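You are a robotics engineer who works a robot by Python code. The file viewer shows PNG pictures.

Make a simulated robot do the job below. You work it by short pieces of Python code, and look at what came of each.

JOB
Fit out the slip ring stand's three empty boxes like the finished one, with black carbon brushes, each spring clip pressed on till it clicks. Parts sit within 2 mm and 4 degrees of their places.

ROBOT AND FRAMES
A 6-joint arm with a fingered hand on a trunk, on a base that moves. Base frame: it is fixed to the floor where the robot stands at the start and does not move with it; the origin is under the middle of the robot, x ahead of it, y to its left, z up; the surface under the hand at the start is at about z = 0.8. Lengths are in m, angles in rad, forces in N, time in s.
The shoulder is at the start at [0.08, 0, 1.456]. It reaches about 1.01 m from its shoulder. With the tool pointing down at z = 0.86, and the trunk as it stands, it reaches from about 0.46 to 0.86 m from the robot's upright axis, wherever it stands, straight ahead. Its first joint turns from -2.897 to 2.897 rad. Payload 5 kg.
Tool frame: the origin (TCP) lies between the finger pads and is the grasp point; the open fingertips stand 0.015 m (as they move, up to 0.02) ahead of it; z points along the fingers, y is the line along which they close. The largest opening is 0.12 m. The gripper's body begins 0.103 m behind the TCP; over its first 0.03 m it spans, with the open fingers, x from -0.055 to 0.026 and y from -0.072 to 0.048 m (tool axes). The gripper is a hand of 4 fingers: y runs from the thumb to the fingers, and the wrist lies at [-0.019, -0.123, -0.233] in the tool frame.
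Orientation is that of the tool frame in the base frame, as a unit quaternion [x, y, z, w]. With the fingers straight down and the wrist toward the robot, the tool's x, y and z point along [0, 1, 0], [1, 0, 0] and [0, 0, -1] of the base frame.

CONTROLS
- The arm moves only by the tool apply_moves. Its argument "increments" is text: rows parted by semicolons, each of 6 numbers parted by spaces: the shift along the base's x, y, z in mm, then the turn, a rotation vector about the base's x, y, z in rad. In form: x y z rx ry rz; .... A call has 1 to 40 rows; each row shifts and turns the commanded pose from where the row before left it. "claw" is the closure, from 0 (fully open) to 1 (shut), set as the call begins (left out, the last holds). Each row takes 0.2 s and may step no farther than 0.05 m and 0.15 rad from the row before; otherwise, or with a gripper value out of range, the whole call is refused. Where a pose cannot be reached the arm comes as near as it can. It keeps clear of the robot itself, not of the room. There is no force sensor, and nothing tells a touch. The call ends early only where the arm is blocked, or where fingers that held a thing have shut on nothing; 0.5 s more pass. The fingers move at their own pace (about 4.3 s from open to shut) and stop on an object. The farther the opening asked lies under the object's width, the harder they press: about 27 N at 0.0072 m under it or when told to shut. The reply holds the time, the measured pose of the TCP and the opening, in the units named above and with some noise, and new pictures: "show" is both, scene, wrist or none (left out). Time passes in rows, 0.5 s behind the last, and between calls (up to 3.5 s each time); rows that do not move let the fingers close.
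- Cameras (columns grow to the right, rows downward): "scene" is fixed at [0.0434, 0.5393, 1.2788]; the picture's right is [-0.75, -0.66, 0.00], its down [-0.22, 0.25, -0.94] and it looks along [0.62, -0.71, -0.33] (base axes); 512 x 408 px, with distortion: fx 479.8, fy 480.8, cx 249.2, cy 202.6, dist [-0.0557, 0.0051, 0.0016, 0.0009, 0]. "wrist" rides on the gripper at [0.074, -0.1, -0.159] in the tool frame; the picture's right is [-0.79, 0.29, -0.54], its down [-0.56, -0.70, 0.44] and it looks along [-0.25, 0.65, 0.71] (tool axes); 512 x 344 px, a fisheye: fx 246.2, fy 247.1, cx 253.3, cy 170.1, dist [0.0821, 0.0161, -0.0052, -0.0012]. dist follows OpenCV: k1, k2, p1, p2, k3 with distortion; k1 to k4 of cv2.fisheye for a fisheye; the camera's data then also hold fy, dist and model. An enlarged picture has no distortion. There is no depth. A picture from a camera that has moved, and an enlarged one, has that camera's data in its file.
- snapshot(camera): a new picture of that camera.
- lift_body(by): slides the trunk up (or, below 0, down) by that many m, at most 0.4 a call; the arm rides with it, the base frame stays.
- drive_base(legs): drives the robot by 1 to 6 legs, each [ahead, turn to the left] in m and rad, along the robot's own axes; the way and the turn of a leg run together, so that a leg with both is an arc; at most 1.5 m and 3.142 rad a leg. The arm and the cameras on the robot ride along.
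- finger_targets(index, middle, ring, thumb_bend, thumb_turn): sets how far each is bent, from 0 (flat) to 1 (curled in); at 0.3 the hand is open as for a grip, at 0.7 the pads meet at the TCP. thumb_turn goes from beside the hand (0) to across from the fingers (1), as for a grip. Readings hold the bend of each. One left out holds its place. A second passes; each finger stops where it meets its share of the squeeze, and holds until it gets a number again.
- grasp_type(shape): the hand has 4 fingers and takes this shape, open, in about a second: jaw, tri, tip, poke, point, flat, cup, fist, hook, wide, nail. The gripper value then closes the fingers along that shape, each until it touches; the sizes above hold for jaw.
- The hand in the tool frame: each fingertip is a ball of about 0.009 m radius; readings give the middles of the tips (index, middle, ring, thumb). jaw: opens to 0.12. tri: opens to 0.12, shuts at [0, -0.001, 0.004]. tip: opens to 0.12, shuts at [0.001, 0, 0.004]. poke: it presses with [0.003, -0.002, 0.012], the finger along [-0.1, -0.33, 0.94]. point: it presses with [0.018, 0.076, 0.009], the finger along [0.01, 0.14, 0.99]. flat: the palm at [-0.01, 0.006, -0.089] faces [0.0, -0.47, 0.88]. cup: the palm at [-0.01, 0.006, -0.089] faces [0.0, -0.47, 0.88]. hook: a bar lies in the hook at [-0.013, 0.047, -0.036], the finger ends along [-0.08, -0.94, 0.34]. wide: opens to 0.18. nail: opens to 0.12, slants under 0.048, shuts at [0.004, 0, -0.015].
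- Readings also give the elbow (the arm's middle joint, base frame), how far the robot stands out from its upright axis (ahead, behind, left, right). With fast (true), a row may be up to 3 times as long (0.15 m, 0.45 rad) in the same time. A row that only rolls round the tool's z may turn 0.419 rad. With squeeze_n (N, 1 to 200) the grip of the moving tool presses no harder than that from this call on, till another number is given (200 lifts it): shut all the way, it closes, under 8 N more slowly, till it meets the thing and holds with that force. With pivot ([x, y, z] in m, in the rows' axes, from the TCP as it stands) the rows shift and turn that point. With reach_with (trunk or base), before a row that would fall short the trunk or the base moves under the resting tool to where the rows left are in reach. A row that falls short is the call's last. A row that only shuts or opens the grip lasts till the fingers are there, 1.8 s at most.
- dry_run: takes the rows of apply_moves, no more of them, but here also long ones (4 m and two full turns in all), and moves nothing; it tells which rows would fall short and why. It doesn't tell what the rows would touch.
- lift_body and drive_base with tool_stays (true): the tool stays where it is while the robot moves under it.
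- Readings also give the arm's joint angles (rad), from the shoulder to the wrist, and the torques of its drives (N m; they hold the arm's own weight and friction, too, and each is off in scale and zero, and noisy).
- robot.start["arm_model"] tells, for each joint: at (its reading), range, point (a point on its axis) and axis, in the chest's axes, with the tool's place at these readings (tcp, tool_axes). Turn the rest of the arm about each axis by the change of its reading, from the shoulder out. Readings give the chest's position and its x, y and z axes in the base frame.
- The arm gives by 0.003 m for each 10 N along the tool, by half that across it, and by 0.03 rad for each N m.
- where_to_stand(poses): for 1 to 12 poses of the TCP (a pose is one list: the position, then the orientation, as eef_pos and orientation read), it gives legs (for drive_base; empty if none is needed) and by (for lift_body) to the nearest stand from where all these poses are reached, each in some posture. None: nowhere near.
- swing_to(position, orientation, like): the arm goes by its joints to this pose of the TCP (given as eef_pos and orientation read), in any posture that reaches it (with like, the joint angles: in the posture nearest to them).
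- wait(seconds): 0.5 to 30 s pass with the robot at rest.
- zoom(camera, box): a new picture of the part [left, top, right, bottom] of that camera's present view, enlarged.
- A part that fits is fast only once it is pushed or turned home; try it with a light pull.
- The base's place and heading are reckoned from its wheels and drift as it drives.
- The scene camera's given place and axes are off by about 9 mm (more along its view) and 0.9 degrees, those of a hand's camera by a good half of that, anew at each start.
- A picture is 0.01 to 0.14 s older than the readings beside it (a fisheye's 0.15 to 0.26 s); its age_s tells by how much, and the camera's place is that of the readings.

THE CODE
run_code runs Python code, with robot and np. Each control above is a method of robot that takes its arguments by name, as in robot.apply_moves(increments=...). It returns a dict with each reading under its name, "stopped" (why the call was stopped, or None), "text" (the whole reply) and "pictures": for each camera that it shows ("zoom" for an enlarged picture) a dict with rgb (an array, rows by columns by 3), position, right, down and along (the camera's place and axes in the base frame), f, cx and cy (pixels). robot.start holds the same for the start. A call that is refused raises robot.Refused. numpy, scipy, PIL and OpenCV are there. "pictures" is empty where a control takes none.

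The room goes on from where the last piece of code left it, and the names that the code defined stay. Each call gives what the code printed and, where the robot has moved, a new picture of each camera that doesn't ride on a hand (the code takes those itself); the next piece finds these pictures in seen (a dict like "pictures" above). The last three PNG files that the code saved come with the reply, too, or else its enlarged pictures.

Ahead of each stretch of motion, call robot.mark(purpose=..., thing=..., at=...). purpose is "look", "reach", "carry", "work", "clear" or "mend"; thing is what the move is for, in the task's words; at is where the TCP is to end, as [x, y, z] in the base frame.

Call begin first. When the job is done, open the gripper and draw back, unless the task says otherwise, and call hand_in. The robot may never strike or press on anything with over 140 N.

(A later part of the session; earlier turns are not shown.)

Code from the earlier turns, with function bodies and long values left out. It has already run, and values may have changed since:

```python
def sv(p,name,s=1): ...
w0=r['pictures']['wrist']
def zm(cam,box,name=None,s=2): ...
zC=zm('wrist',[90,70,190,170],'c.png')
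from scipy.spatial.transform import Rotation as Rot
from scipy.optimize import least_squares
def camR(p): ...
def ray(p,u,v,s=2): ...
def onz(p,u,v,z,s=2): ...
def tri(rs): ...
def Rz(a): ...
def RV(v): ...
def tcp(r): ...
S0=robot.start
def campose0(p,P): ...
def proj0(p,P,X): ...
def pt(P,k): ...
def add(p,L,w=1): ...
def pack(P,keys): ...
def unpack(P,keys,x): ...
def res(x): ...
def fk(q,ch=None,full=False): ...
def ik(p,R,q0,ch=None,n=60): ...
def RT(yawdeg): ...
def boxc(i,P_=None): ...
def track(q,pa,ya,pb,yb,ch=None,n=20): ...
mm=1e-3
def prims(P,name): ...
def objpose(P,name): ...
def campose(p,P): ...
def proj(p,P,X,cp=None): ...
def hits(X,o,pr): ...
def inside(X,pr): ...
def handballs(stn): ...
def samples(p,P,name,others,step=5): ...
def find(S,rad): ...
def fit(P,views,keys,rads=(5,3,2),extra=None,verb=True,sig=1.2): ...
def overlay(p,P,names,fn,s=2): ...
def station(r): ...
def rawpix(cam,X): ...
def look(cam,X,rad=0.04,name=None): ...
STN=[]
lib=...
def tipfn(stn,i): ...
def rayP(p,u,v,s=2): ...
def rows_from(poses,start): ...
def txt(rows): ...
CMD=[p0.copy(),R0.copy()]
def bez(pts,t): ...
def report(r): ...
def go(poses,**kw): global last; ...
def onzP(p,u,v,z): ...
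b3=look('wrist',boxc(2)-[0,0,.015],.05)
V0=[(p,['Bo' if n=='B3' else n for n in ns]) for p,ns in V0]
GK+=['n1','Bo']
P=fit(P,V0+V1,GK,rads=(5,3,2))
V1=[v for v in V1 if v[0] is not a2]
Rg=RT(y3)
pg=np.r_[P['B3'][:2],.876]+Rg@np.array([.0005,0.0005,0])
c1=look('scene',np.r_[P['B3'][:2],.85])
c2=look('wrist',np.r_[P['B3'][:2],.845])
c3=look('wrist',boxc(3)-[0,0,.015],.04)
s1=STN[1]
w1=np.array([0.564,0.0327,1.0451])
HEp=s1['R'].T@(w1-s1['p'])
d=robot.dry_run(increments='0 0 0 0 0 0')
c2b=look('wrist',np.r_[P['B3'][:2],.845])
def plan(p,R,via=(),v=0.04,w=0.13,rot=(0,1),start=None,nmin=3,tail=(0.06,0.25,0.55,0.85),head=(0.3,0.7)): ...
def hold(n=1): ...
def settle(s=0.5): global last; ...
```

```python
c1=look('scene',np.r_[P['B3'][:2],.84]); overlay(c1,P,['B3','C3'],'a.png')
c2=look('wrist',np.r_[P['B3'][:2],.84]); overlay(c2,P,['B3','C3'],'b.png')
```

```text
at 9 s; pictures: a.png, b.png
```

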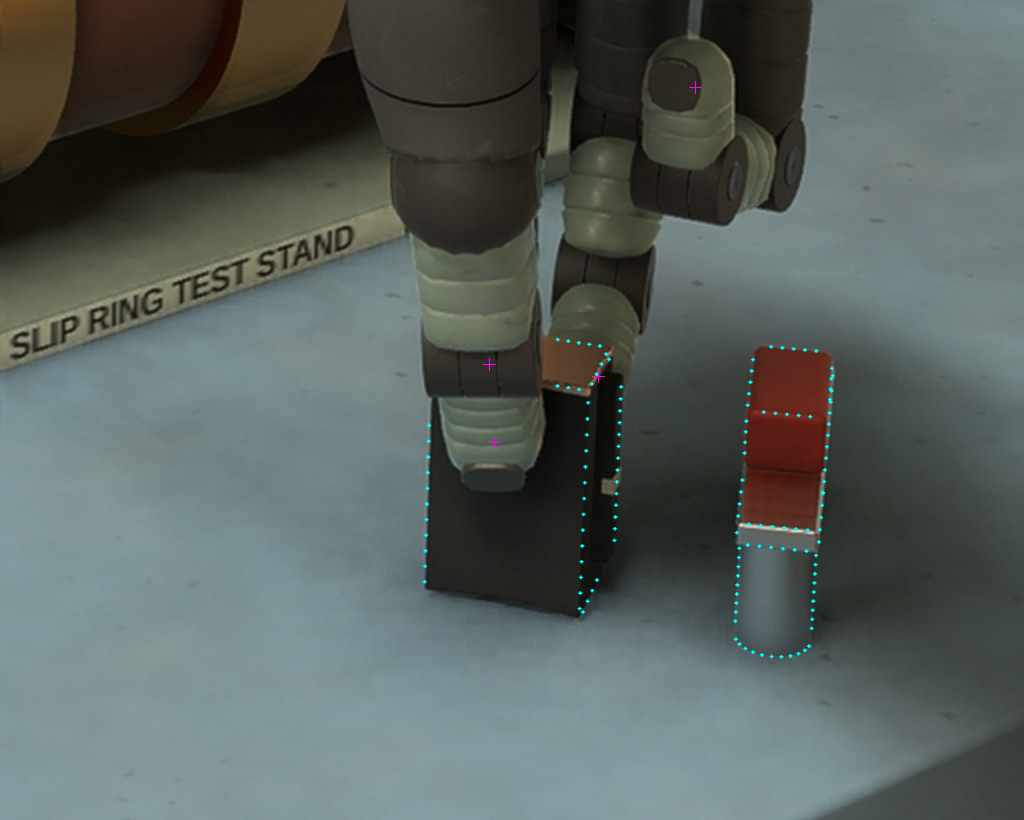

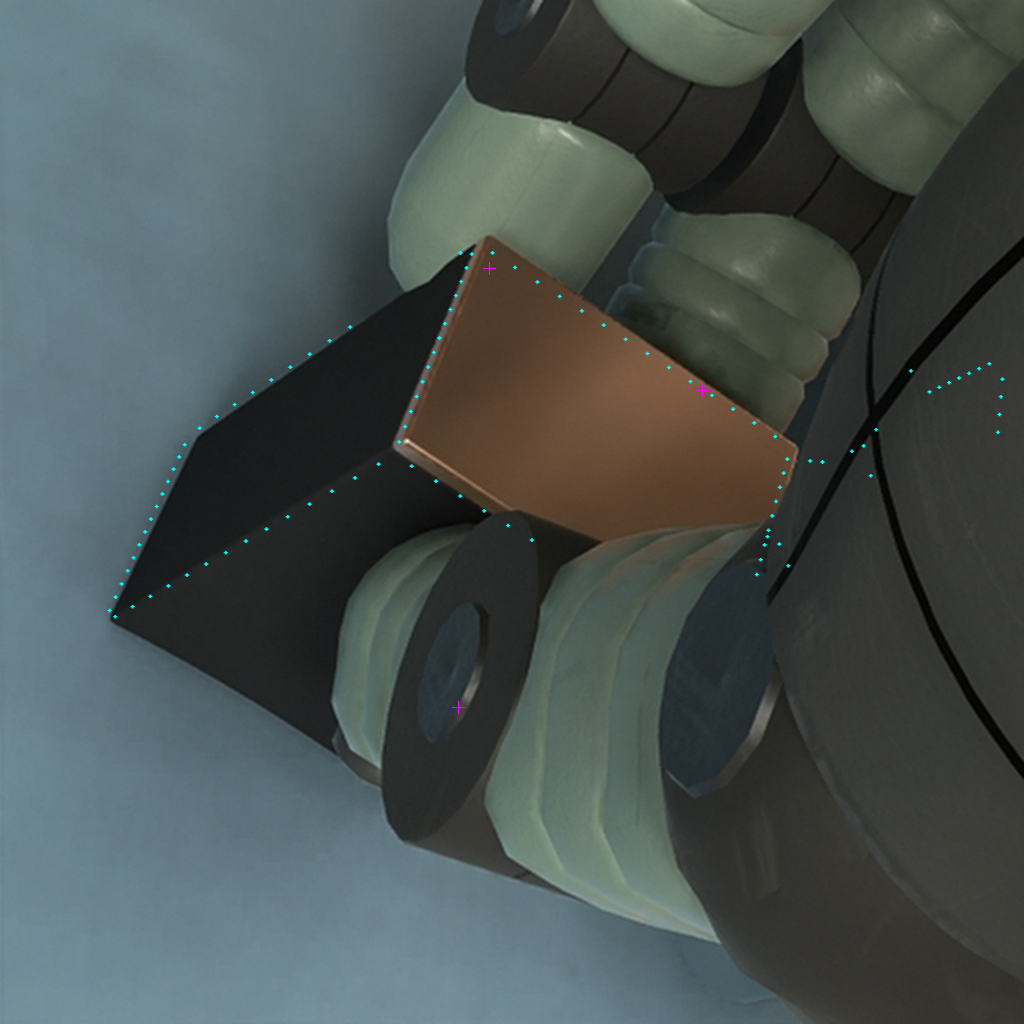

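```python
TH=(np.array([(325,700),(337,605),(395,537),(478,508),(522,500),(600,530),(765,514),(790,480),(825,338),(905,190),(1024,60),(3000,60),(3000,3000),(720,950),(395,853),(325,755)])/2-[c2['cx'],c2['cy']])/c2['f']
lib=lib.replace("for b,r in handballs(p['stn']):","for b,r in handballs(p['stn'],p.get('nothumb',False)):").replace("def handballs(stn):","def handballs(stn,nothumb=False):").replace("        if i==3: path=","        if i==3 and nothumb: continue\n        if i==3: path=")
lib=lib.replace("PRI={","_PRI={").replace("PTS=[]","_PTS=[]").replace("rr=[.0105,.013,.015]","rr=[.006,.010,.014] if nothumb else [.0105,.013,.015]")
exec(lib)
def thumbmask(p):
    p['nothumb']=True; p['mask']=[(TH*p['f']+[p['cx'],p['cy']])*2]; return p
def setpose(name,t,R):
    z=R[:,2]; ax=np.cross([0,0,1],z); s=np.linalg.norm(ax); rv=ax/s*np.arcsin(s) if s>1e-9 else np.zeros(3); R2=RV(rv).T@R
    P[name]=np.r_[t,rv[:2],np.arctan2(R2[1,0],R2[0,0])]
def truepose(stn=-1):
    stn=stn%len(STN); s=STN[stn]; n=P['n%d'%stn]; return s['p']+n[:3],RV(n[3:])@s['R']
def inhand(name):
    p,R=truepose(); t,Ro=objpose(P,name); return R.T@(t-p),R.T@Ro
def tcp_for(t,Ro,G):
    R=Ro@G[1].T; return t-R@G[0],R
def nk(): return 'n%d'%(len(STN)-1)
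thumbmask(c2); setpose('Bh',*objpose(P,'B3'))
P=fit(P,[(c1,['Bh']),(c2,['Bh'])],['Bh',nk()],rads=(10,5,3,2))
G=inhand('Bh'); print(G)
overlay(c1,P,['Bh'],'a.png');overlay(c2,P,['Bh'],'b.png')
Vg3=[(c1,['Bg3','C3']),(c2,['Bg3'])]; P['Bg3']=P['Bh'].copy(); GK+=['Bg3',nk()]
Rb=Rz(P['st'][3]+np.pi)
pt_,Rt_=tcp_for(boxc(3)+[0,0,.016],Rb,G); print(pt_)
pl=plan(pt_,Rt_,via=[CMD[0]+[0,0,.16],CMD[0]+[0.02,-0.01,.235],pt_+[-.02,.01,.02]],v=.04,rot=(.15,.95))
q=np.array(last['joint angles'])
for p,R in pl:
    q,e=ik(p,R,q); b=p+R@G[0]; print(p,Rz(P['st'][3]).T@(b-boxc(3)),round(q[5],3),round(e,4))
print(robot.dry_run(increments=txt(rows_from(pl,CMD)))['text'])
```

```text
Bh [  474.51  -165.47   801.23    16.02     8.95 -2827.77] +- [0.25 0.4  0.35 5.64 3.01 5.33]
n4 [-0.02 -0.02 -0.01  0.04 -0.08  0.  ] +- [0.24 0.25 0.26 1.49 1.47 1.5 ]
s4 Bh n54 0.22; w4 Bh n76 0.22
(array([ 0.0008, -0.0012,  0.0453]), array([[-0.9996, -0.028 ,  0.0012],
       [-0.028 ,  0.9995,  0.0177],
       [-0.0017,  0.0177, -0.9998]]))
[ 0.6552 -0.2797  1.0346]
[ 0.4757 -0.166   0.8583] [-0.2045  0.0621 -0.1603] -1.477 0.0
[ 0.4762 -0.1663  0.8845] [-0.2039  0.0619 -0.134 ] -1.543 0.0
[ 0.4785 -0.1676  0.922 ] [-0.2013  0.0613 -0.0966] -1.637 0.0
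[ 0.4841 -0.1709  0.9589] [-0.195   0.0595 -0.0597] -1.734 0.0
[ 0.4952 -0.1779  0.994 ] [-0.1823  0.0558 -0.0246] -1.838 0.0
[ 0.5146 -0.1901  1.0234] [-0.1602  0.0491  0.0048] -1.929 0.0
[ 0.5413 -0.2073  1.0423] [-0.1296  0.0396  0.0238] -1.986 0.0
[ 0.5717 -0.227   1.0507] [-0.0949  0.0287  0.0321] -2.005 0.0
[ 0.6032 -0.2473  1.0511] [-0.059   0.0174  0.0325] -1.995 0.0
[ 0.6297 -0.2643  1.0463] [-0.0288  0.008   0.0277] -1.964 0.0
[ 0.6465 -0.2747  1.0402] [-0.0098  0.0025  0.0217] -1.929 0.0
[ 0.6537 -0.2789  1.0359] [-0.0017  0.0004  0.0174] -1.906 0.0
[ 0.6552 -0.2797  1.0346] [0.    0.    0.016] -1.901 0.0
every row is in reach
fingertips at the last pose, as now bent (base frame): [[0.662, -0.297, 1.03], [0.641, -0.292, 1.03], [0.625, -0.263, 1.107], [0.661, -0.262, 1.03]]
at 9 s; pictures: scene, a.png, b.png
```

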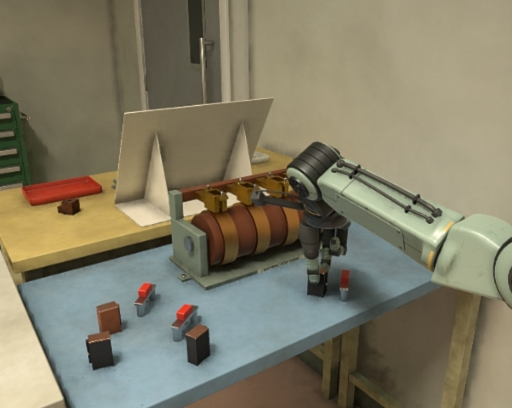

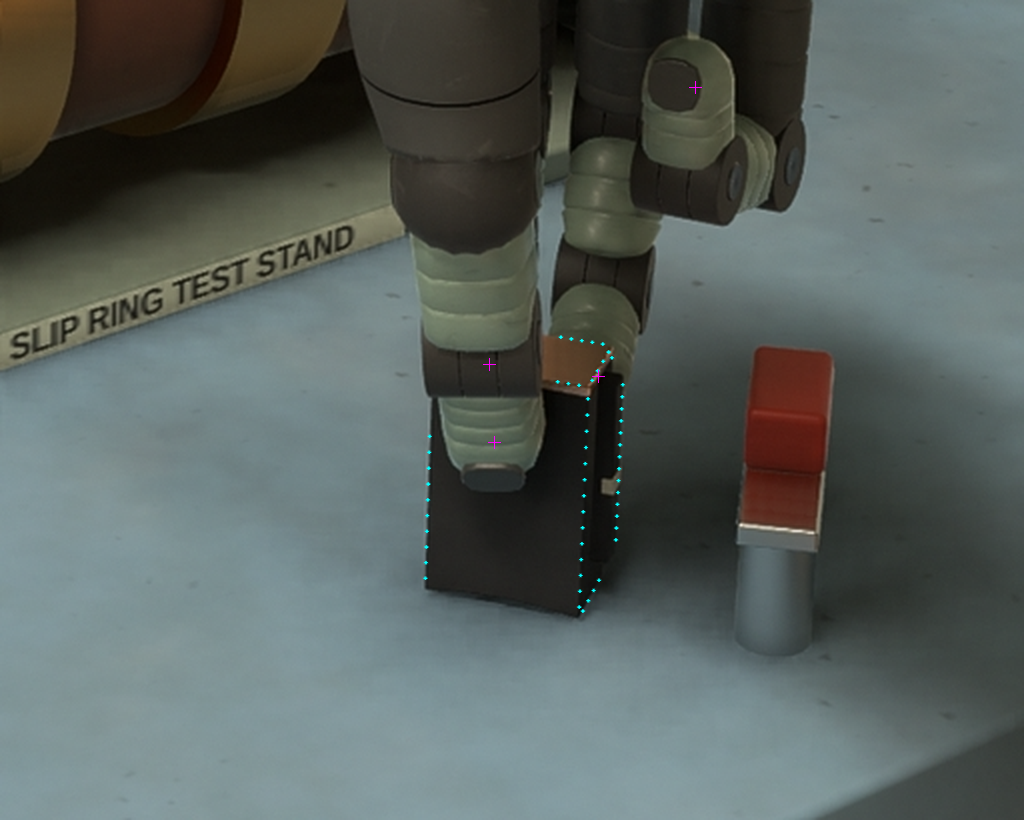

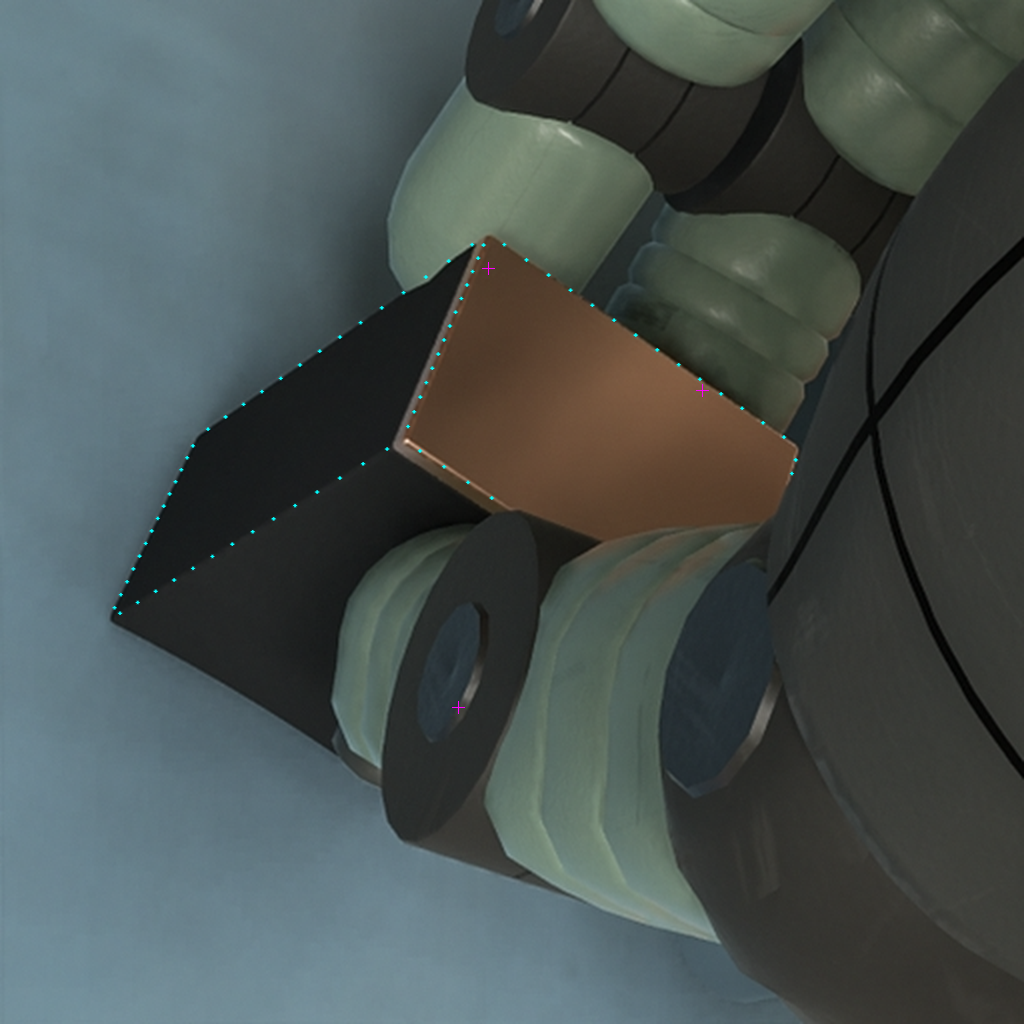

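```python
pl=plan(pt_,Rt_,via=[CMD[0]+[0,0,.14],CMD[0]+[0.04,-0.03,.215],pt_+[-.02,.01,.02]],v=.04,rot=(.15,.95))
robot.mark(purpose='carry',thing='black carbon brush',at=[float(v) for v in boxc(3)+[0,0,.017]])
r=go(pl); r=settle()
def predict(name,G):
    p,R=truepose(); setpose(name,p+R@G[0],R@G[1])
predict('Bh',G)
d1=look('scene',boxc(3)+[0,0,.015]); d2=thumbmask(look('wrist',boxc(3)+[0,0,.025],.052))
N=['Bh','S2','S3','S4','Cf','-Bf']
overlay(d1,P,N,'a.png');overlay(d2,P,N,'b.png'); sv(robot.snapshot(camera='wrist')['pictures']['wrist'],'c.png',2)
```

```text
12 rows
t 11.9 stopped None pos [ 0.6564 -0.2812  1.0356] err mm [ 1.16 -1.46  1.04] rot mrad [4.1 2.5 0.8] width 0.0139
 tips [[0.0108, 0.015, 0.0056], [-0.0113, 0.0162, 0.0052], [-0.0339, -0.005, -0.0765], [0.0013, -0.0204, 0.0037]] bend [0.66, 0.66, 1.0, 0.64, 1.0]
 q [0.255, 0.665, 0.0, 1.337, -0.707, -1.902, 1.288] tq [-4.64, 26.18, 3.54, 12.63, -1.48, 0.79, -0.09] chest [0.0004, 0.0003, 1.4555]
t 12.4 stopped None pos [ 0.6564 -0.2811  1.0355] err mm [ 1.16 -1.36  0.94] rot mrad [1.9 0.8 0.8] width 0.0139
 tips [[0.0108, 0.015, 0.0056], [-0.0113, 0.0162, 0.0052], [-0.0339, -0.005, -0.0765], [0.0013, -0.0204, 0.0037]] bend [0.66, 0.66, 1.0, 0.64, 1.0]
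 q [0.255, 0.663, 0.0, 1.34, -0.707, -1.901, 1.286] tq [-3.16, 26.2, 2.55, 12.21, -1.35, 0.68, -0.09] chest [0.0005, 0.0003, 1.4554]
at 12 s; pictures: scene, a.png, b.png, c.png
```

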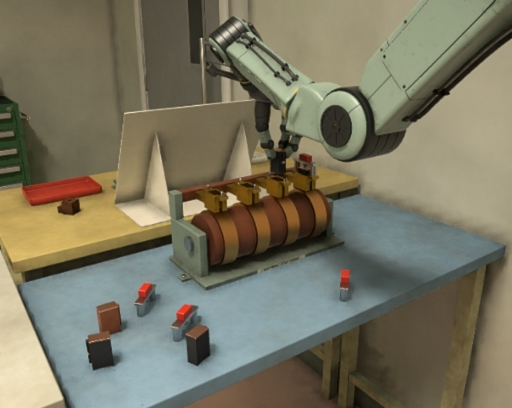

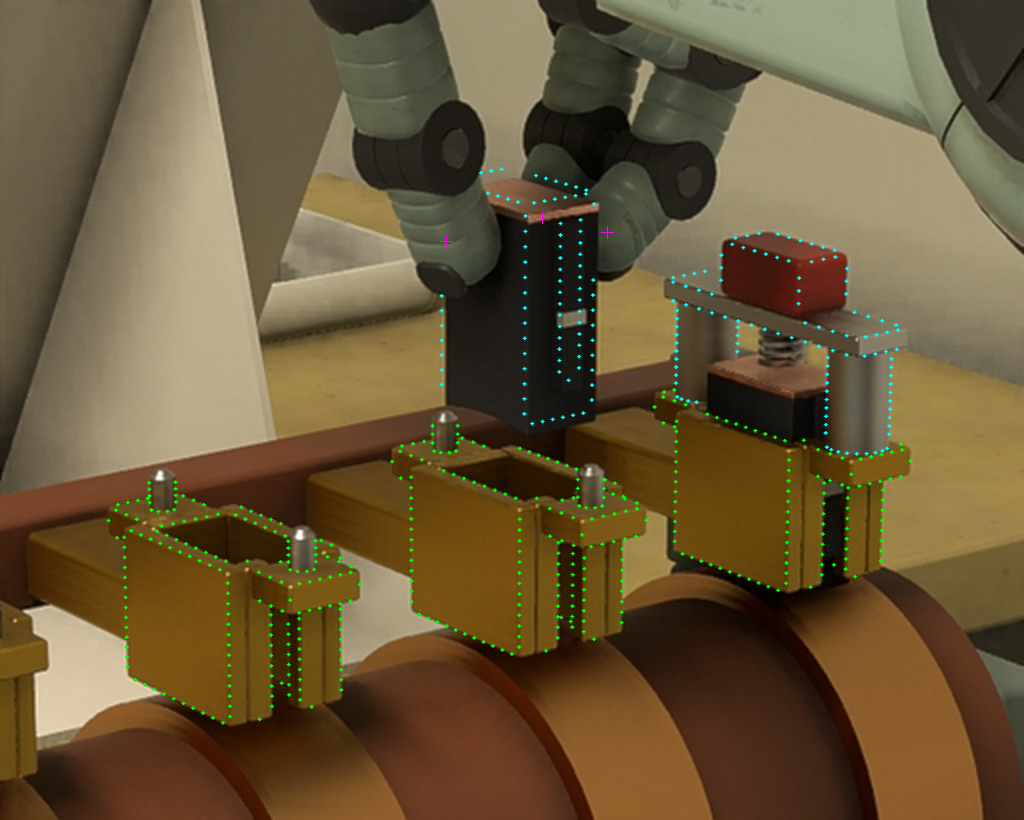

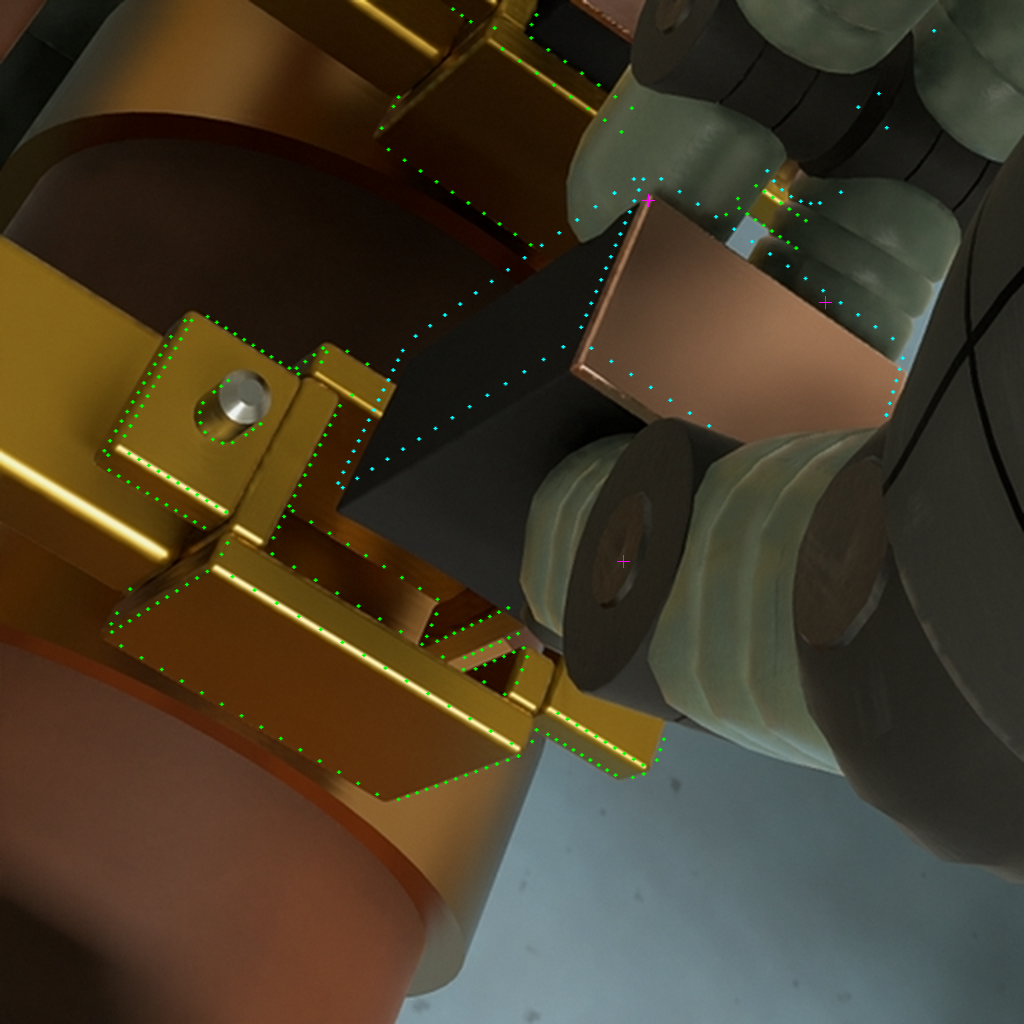

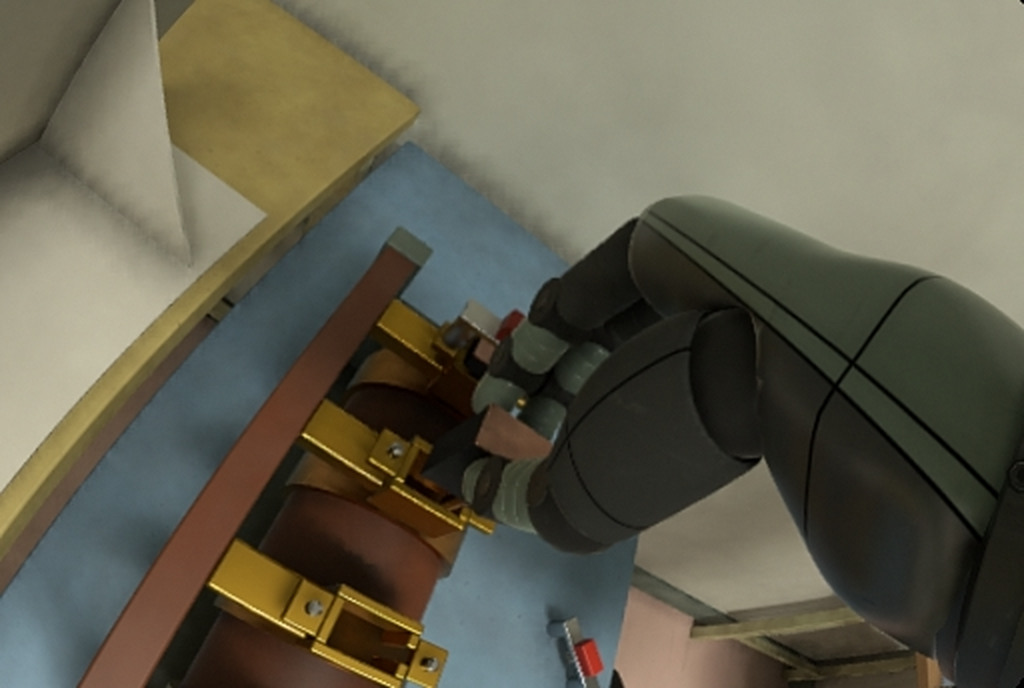

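```python
d3=thumbmask(look('wrist',boxc(2)+[0,0,-.005],.04)); d4=thumbmask(look('wrist',np.r_[P['C3'][:2],.82],.04))
def bpt(name,sx,sy,sz):
    def fn(Q):
        t,R=objpose(Q,name); return t+R@(Q['bd' if name[0]=='B' else 'cd']*np.array([sx,sy,sz]))
    return fn
def initfit(P,keys,L):
    def res(x):
        Q=unpack(P,keys,x); return np.concatenate([proj(p,Q,fn(Q))[0]-(np.array([u,v])/2-.25) for p,fn,u,v in L]+[(x-pack(P,keys))/0.03])
    s=least_squares(res,pack(P,keys),x_scale=.01); print('init rms',np.sqrt(np.mean(s.fun**2))); return unpack(P,keys,s.x)
P=initfit(P,['Bh'],[(d1,bpt('Bh',1,-1,0),529,434),(d1,bpt('Bh',1,1,0),595,420),(d1,bpt('Bh',-1,-1,0),447,403),(d1,bpt('Bh',1,1,1),598,203),(d2,bpt('Bh',-1,1,1),655,194),(d2,bpt('Bh',-1,-1,1),577,368),(d2,bpt('Bh',1,1,1),907,372),(d2,bpt('Bh',-1,-1,0),338,510)])
P=fit(P,[(d1,['Bh']),(d2,['Bh','S3']),(d3,['S2'])],['Bh',nk()],rads=(5,3,2),verb=False)
P['Bi3']=P['Bh'].copy(); V2=[(d1,['Bi3','S3']),(d2,['Bi3','S3']),(d3,['S2']),(d4,['C3'])]; GK+=['Bi3',nk()]
# the finished brush is poorly constrained: use it only as an occluder
V0=[(p,['-Bf' if n=='Bf' else n for n in ns]) for p,ns in V0];V1=[(p,['-Bf' if n=='Bf' else n for n in ns]) for p,ns in V1]; GK.remove('Bf'); setpose('Bf',boxc(4)+[0,0,-.0403],Rb)
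P=fit(P,V0+V1+Vg3+V2,GK,rads=(3,2))
P['Bh']=P['Bi3'].copy()
def rel(name,i):
    t,R=objpose(P,name); Rs=Rz(P['st'][3]); Rr=Rs.T@R
    if Rr[0,0]<0: Rr=Rr@Rz(np.pi)
    print(name,'vs box',i,'mm',np.round(Rs.T@(t-boxc(i))*1000,2),'deg',np.round(np.degrees(Rot.from_matrix(Rr).as_rotvec()),2))
rel('Bh',3); print(inhand('Bh'))
overlay(d1,P,['Bh','S3'],'a.png');overlay(d2,P,['Bh','S3'],'b.png');overlay(d3,P,['S2'],'c.png')
```

```text
init rms 0.7137675633760124
ds [ 6.25  1.91  2.68 -2.41  5.83 16.94] +- [1.53 0.76 1.21 0.66 1.37 0.59]
dw [ 0.55 -0.43  4.18 -3.01 -2.01  2.39] +- [0.39 0.43 0.52 1.24 1.05 1.26]
n0 [ 0.15  0.04  0.45 -0.42 -0.76  0.74] +- [0.29 0.27 0.25 1.   1.04 0.91]
zt [800.39] +- [0.49]
st [ 699.01 -126.    973.06 -271.36] +- [0.39 0.38 0.44 1.36]
sd [79.79 27.92  9.2  21.15 15.15 35.76] +- [0.08 0.04 0.05 0.06 0.03 0.05]
se [16.28 10.39  3.65 36.82  9.35  6.85  2.99 21.15 16.42] +- [0.06 0.04 0.04 0.05 0.03 0.04 0.02 0.05 0.07]
bd [15.92  9.81 51.44] +- [0.04 0.05 0.13]
be [ 3.98  3.05  9.79 49.21] +- [0.09 0.23 0.4  0.24]
cd [35.64  7.9  28.9 ] +- [0.08 0.04 0.08]
ce [ 4.78  7.43 14.77  7.82 13.95] +- [0.09 0.03 0.06 0.04 0.07]
B1 [ 612.66  220.62 1069.16] +- [0.81 0.66 9.77]
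B2 [  508.84   114.72 -1460.48] +- [0.67 0.59 8.11]
B3 [ 475.03 -166.38 3485.21] +- [ 0.43  0.51 17.1 ]
B4 [  677.67   162.35 -1848.06] +- [0.76 0.61 9.56]
C1 [  693.96    71.02 -1036.34] +- [0.62 0.52 2.36]
C2 [  581.85    75.49 -1243.2 ] +- [0.6  0.53 2.03]
C3 [  436.28  -206.1  -1100.77] +- [0.37 0.45 2.43]
Cf [ 634.84 -356.55  973.19   -2.96   -0.11 -269.51] +- [0.25 0.28 0.45 3.44 1.74 2.41]
n1 [ 0.03  0.04 -0.28  1.43 -0.13 -2.01] +- [0.25 0.24 0.22 0.94 0.99 0.92]
Bo [ 532.4   -92.28 3542.34] +- [ 0.45  0.45 14.93]
Bg3 [  474.33  -165.87   801.09    14.85     9.62 -2826.03] +- [0.41 0.55 0.61 5.91 3.09 5.6 ]
n4 [ 0.02 -0.01  0.02  0.06 -0.11 -0.  ] +- [0.26 0.27 0.27 1.49 1.47 1.5 ]
Bi3 [ 655.48 -279.91  988.28   -4.35   -6.84 2867.35] +- [0.28 0.36 0.47 5.86 3.21 6.23]
n6 [-0.18 -0.06 -0.18 -0.33  0.34  0.64] +- [0.26 0.24 0.2  1.03 1.01 0.92]
s0 S3 n213 0.30; s0 S4 n120 0.35; s0 Cf n122 0.22; s0 S1 n221 0.31; s0 S2 n217 0.32; s0 S3 n76 0.27; s0 B1 n86 0.23; s0 B4 n97 0.17; s0 C1 n66 0.13; s0 C1 n73 0.20; s0 C2 n146 0.20; s0 B2 n102 0.18; s0 Bo n96 0.17; s0 C3 n85 0.27; s0 C1 n142 0.23; s0 C2 n125 0.36; w0 S2 n22 0.25; w0 S3 n216 0.23; w0 S4 n117 0.51; w0 Cf n126 0.24; w0 S1 n150 0.24; w0 S2 n149 0.20; w0 S3 n91 0.19; w0 C1 n36 0.17; w0 C1 n42 0.18; w0 Bo n30 0.22; w0 C3 n44 0.45; s1 B3 n82 0.14; s1 C3 n78 0.29; w1 S1 n68 0.22; w1 S2 n231 0.29; w1 S3 n138 0.36; w1 S3 n232 0.23; w1 S4 n102 0.20; w1 Cf n131 0.24; w1 C2 n83 0.38; s4 Bg3 n54 0.22; s4 C3 n86 0.30; w4 Bg3 n76 0.20; s6 Bi3 n86 0.16; s6 S3 n145 0.22; w6 Bi3 n71 0.32; w6 S3 n229 0.17; w6 S2 n309 0.41; w6 C3 n118 0.25
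Bh vs box 3 mm [-0.69 -0.36 15.22] deg [-0.13 -0.44 -0.17]
(array([-0.001 , -0.0018,  0.047 ]), array([[-0.9995, -0.0304, -0.008 ],
       [-0.0305,  0.9994,  0.0139],
       [ 0.0075,  0.0142, -0.9999]]))
at 12 s; pictures: a.png, b.png, c.png
```

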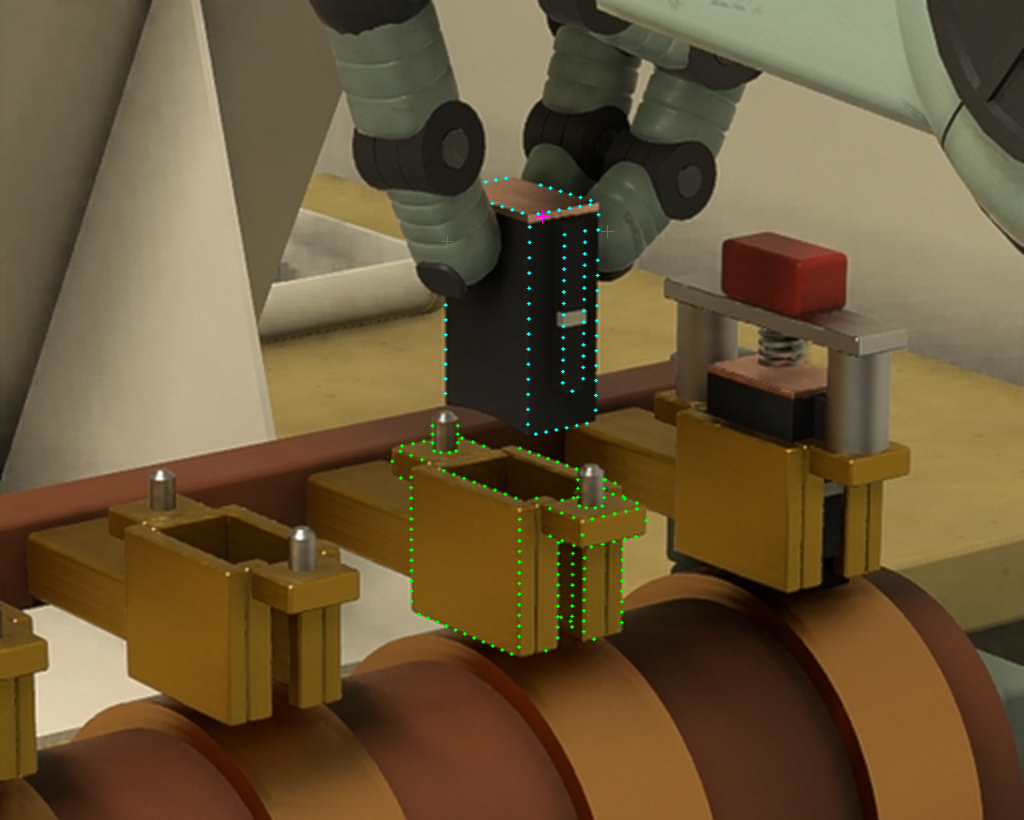

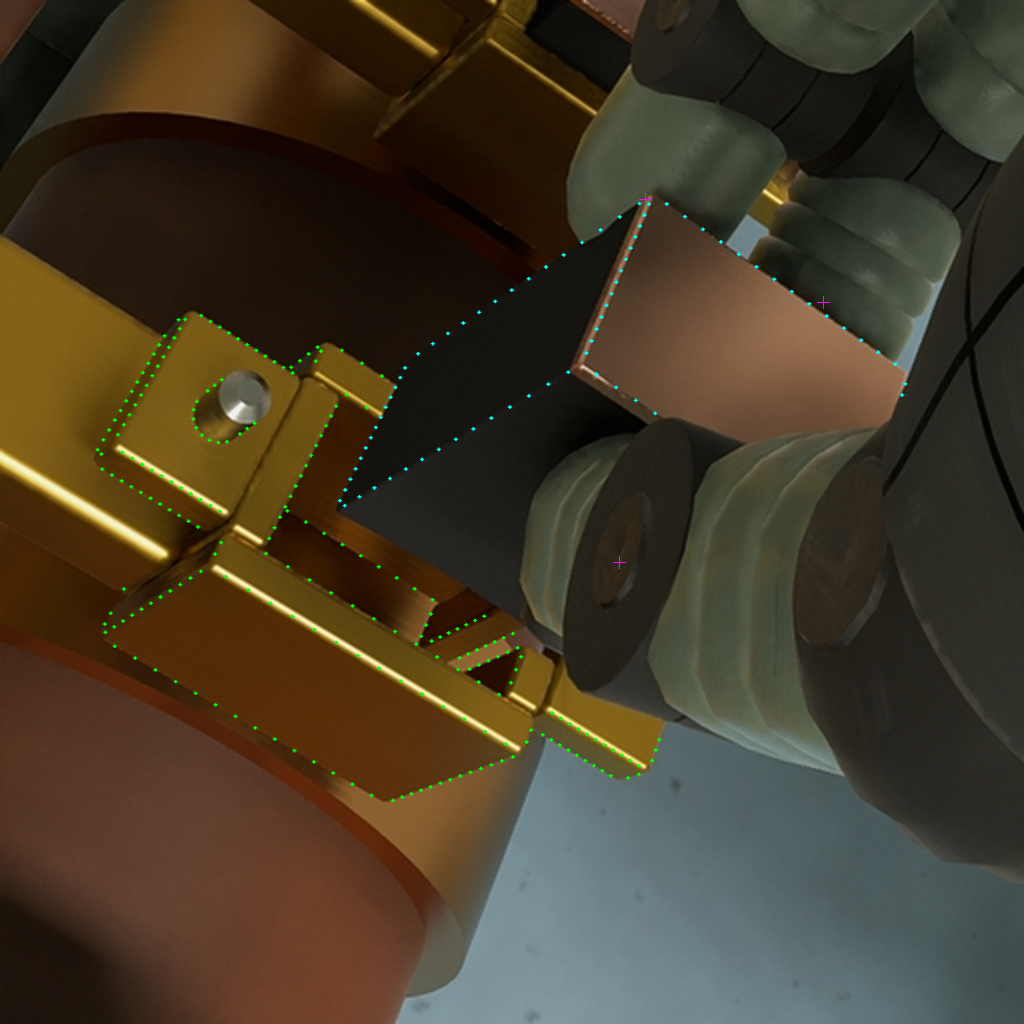

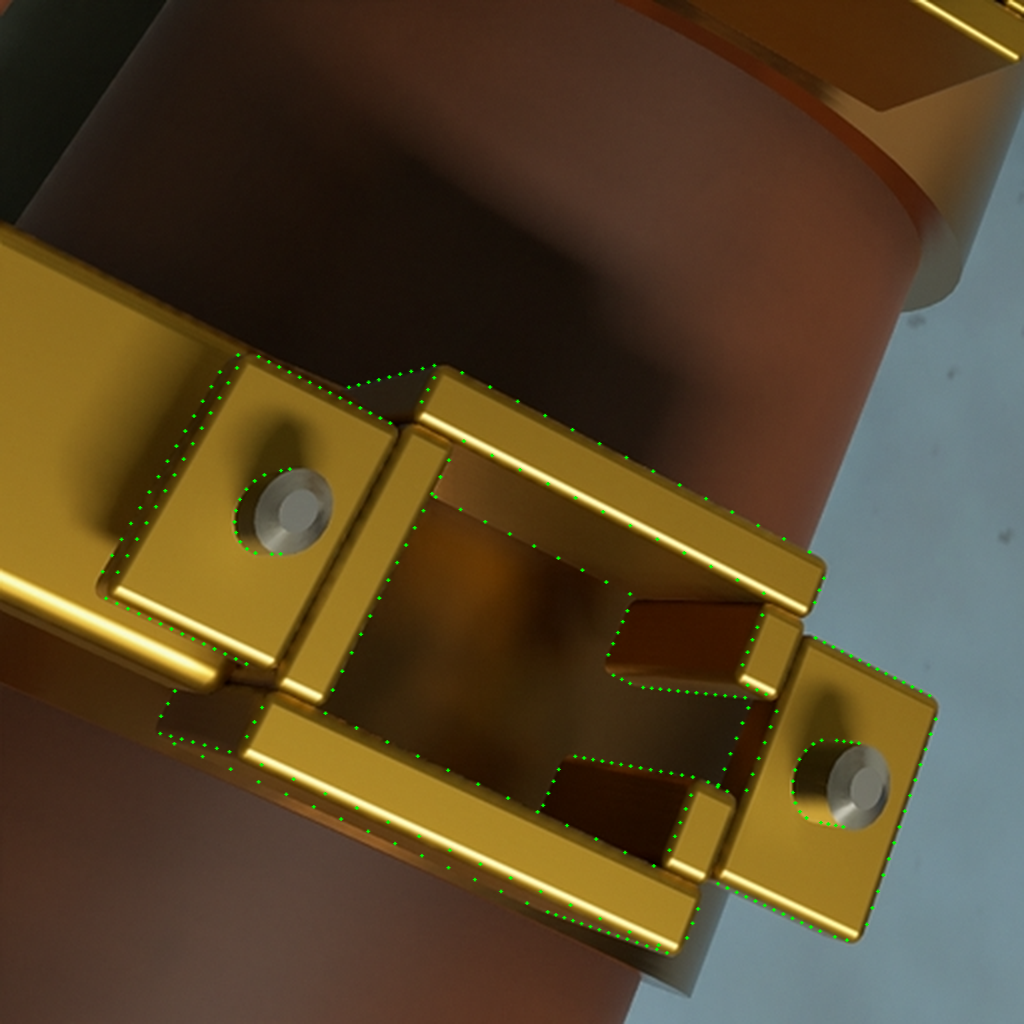

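```python
def corrected(name,tt,Rt):
    t,R=objpose(P,name); dR=Rt@R.T; p,Rh=truepose(); p2=tt+dR@(p-t)
    return CMD[0]+(p2-p),dR@CMD[1]
def measure(name,i,G,rads=(8,4,2),dz=0.02,others=(),rad=.05):
    global P,m1,m2
    predict(name,G)
    m1=look('scene',boxc(i)+[0,0,.012]); m2=thumbmask(look('wrist',boxc(i)+[0,0,dz],rad)); N=[name,'S%d'%i]+list(others)
    P=fit(P,[(m1,N),(m2,N)],[name,nk()],rads=rads); rel(name,i); g=inhand(name); print('in hand',g[0],np.degrees(Rot.from_matrix(g[1]@G[1].T).as_rotvec()))
    overlay(m1,P,N,'a.png');overlay(m2,P,N,'b.png'); return g
Rb=Rz(P['st'][3]+np.pi); G=inhand('Bh')
r=go(plan(*corrected('Bh',boxc(3)+[0,0,.004],Rb),v=.006,tail=(.1,.4,.8),head=(.7,))+[])
r=settle(); G=measure('Bh',3,G)
```

```text
4 rows
t 13.4 stopped None pos [ 0.6565 -0.2792  1.0236] err mm [0.17 0.58 0.27] rot mrad [ 2.  -2.6 -0.1] width 0.0139
 tips [[0.0108, 0.015, 0.0056], [-0.0113, 0.0162, 0.0052], [-0.0339, -0.005, -0.0765], [0.0013, -0.0204, 0.0037]] bend [0.66, 0.66, 1.0, 0.64, 1.0]
 q [0.255, 0.661, 0.0, 1.309, -0.698, -1.883, 1.304] tq [-2.92, 26.49, 2.6, 11.96, -1.25, 0.48, -0.13] chest [0.0004, 0.0004, 1.4555]
t 13.9 stopped None pos [ 0.6564 -0.2792  1.0235] err mm [0.07 0.58 0.17] rot mrad [ 4.2 -0.8 -0.2] width 0.0139
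 tips [[0.0108, 0.015, 0.0056], [-0.0113, 0.0162, 0.0052], [-0.0339, -0.005, -0.0765], [0.0013, -0.0204, 0.0037]] bend [0.66, 0.66, 1.0, 0.64, 1.0]
 q [0.255, 0.661, 0.0, 1.309, -0.698, -1.883, 1.304] tq [-3.84, 25.94, 2.46, 12.44, -1.39, 0.65, -0.09] chest [0.0004, 0.0003, 1.4554]
Bh [ 656.1  -279.23  976.47    1.97    0.08 2866.78] +- [0.11 0.19 0.16 5.58 3.31 5.83]
n8 [-0.5   0.79  0.03  1.22  0.91 -0.58] +- [0.1  0.11 0.21 1.24 1.29 1.15]
s8 Bh n81 0.14; s8 S3 n127 0.24; w8 Bh n69 0.18; w8 S3 n186 0.19
Bh vs box 3 mm [-0.27  0.46  3.4 ] deg [ 0.11  0.03 -0.2 ]
in hand [0.0008 0.0003 0.0471] [-0.1213 -0.0364  0.0736]
at 14 s; pictures: scene, a.png, b.png
```

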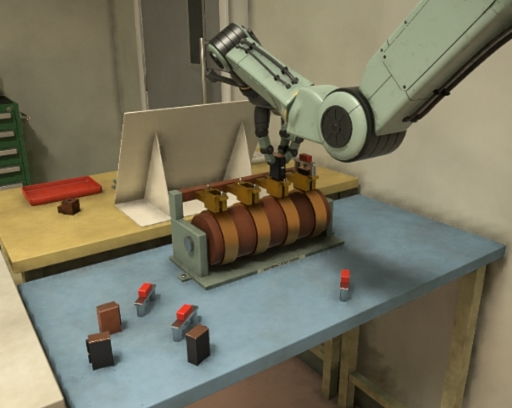

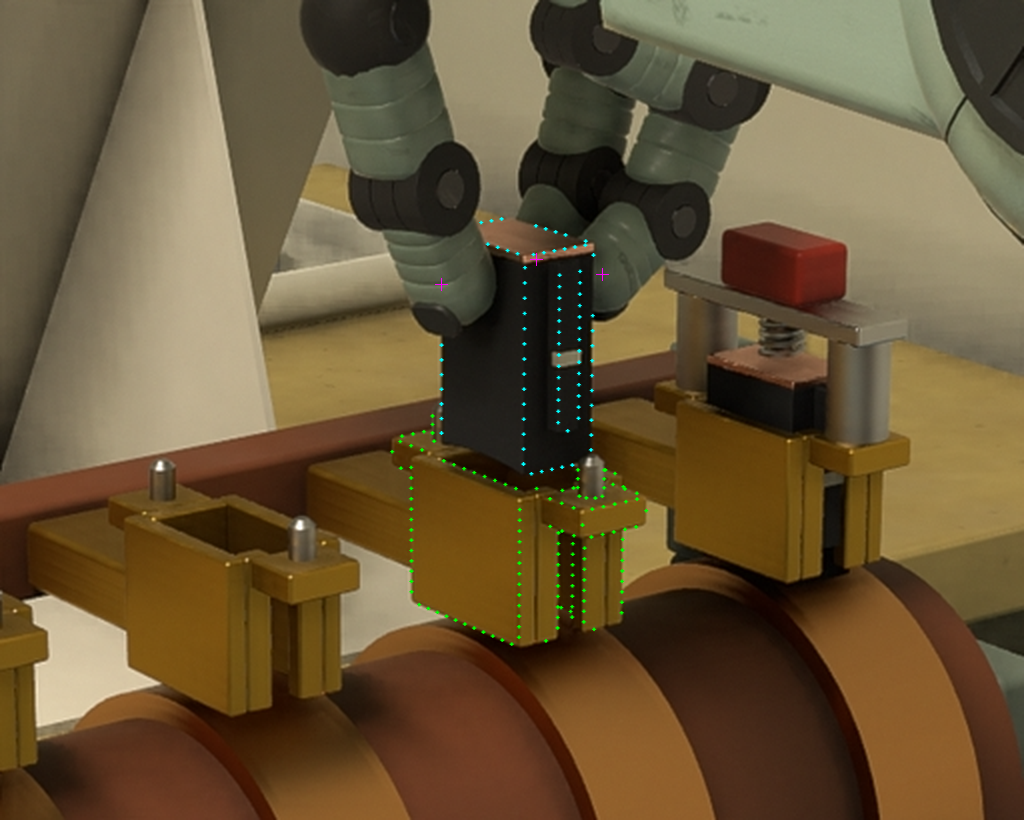

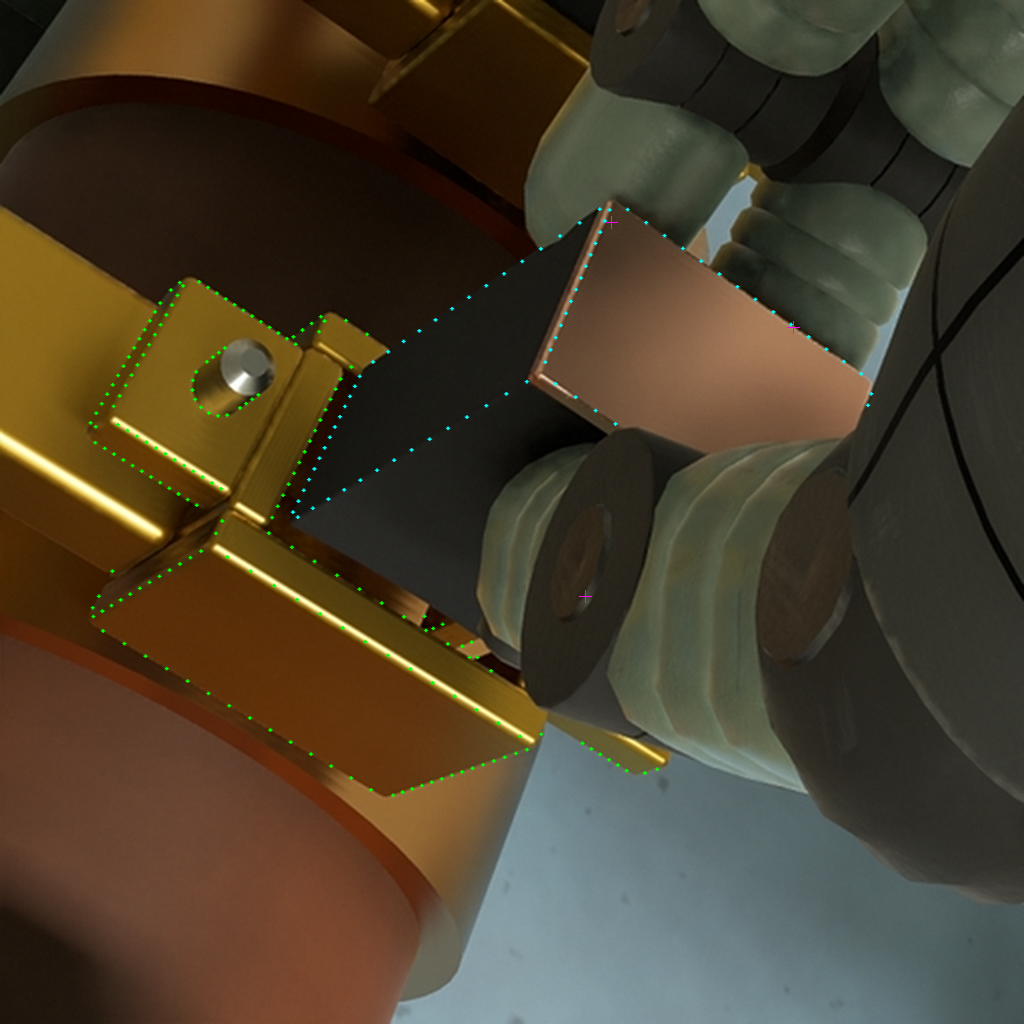

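```python
NSIG=np.array([.0006,.0006,.0006,.002,.002,.002])
HEp=np.array([.074,-.1003,-.1588]); HER=np.mean([STN[p['stn']]['R'].T@camR(p) for p in (zC,b3,c2,d2,m2)],0); u,_,vt=np.linalg.svd(HER); HER=u@vt
for p in (zC,b3,c2,d2,m2): print(STN[p['stn']]['R'].T@(p['position']-STN[p['stn']]['p']))
def station(r):
    w=robot.snapshot(camera='wrist')['pictures']['wrist']; R=camR(w)@HER.T; p=w['position']-R@HEp
    STN.append(dict(p=p,R=R,tips=r['fingertips'],cmd=(CMD[0].copy(),CMD[1].copy()),r={k:v for k,v in r.items() if k!='pictures'})); P['n%d'%(len(STN)-1)]=np.zeros(6)
    print(' cam-derived err mm',np.round((p-CMD[0])*1000,2),np.round(Rot.from_matrix(R@CMD[1].T).as_rotvec()*1000,1)); return len(STN)-1
station(last); G=measure('Bh',3,(np.array([0,-.001,.047]),G[1]))
pa,Ra=corrected('Bh',boxc(3)+[0,0,.002],Rb)
r=go([(pa,Ra)]+[(pa-[0,0,z*mm],Ra) for z in (1.2,2.7,5,7.5,8.5)])
G2=measure('Bh',3,G)
```

```text
[ 0.0721 -0.1007 -0.1581]
[ 0.0739 -0.1002 -0.1595]
[ 0.0749 -0.0993 -0.1598]
[ 0.0734 -0.1011 -0.159 ]
[ 0.0756 -0.0991 -0.1586]
 cam-derived err mm [ 0.96 -0.92  0.18] [ 3.3  0.5 -1.9]
Bh [ 656.1  -279.21  976.47    2.49    0.29 2867.31] +- [0.1  0.19 0.16 5.38 3.36 5.73]
n9 [-0.47  0.87  0.17  0.73  0.84 -0.59] +- [0.13 0.15 0.27 1.57 1.63 1.36]
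s9 Bh n84 0.17; s9 S3 n128 0.23; w9 Bh n70 0.26; w9 S3 n185 0.23
Bh vs box 3 mm [-0.28  0.48  3.41] deg [ 0.13  0.05 -0.17]
in hand [-0.0004 -0.001   0.0472] [ 0.1233  0.0316 -0.1287]
6 rows
t 15.2 stopped None pos [ 0.6564 -0.2813  1.0127] err mm [-0.05 -1.11 -0.72] rot mrad [ 6.7 -0.5 -5.1] width 0.0139
 tips [[0.0108, 0.015, 0.0056], [-0.011, 0.0148, 0.0049], [-0.0339, -0.005, -0.0765], [0.0013, -0.0204, 0.0037]] bend [0.66, 0.66, 1.0, 0.64, 1.0]
 q [0.255, 0.656, 0.0, 1.29, -0.693, -1.864, 1.321] tq [-3.19, 25.83, 2.92, 12.89, -1.4, 0.79, -0.04] chest [0.0007, 0.0003, 1.4554]
 cam-derived err mm [ 0.21 -0.66 -0.12] [ 4.9  1.  -3.5]
Bh [ 656.58 -279.22  966.94   10.96   -9.49 2872.36] +- [0.2  0.25 0.29 7.93 6.02 7.12]
n10 [ 0.07  0.31  0.49  0.74  0.13 -1.56] +- [0.14 0.16 0.32 1.74 1.77 1.7 ]
s10 Bh n71 0.75; s10 S3 n120 0.24; w10 Bh n55 0.21; w10 S3 n143 0.37
Bh vs box 3 mm [ 0.19  0.59 -6.13] deg [ 0.75 -0.36  0.12]
in hand [-0.0001 -0.0018  0.0468] [ 0.6446  0.3906 -0.2728]
at 15 s; pictures: scene, a.png, b.png
```

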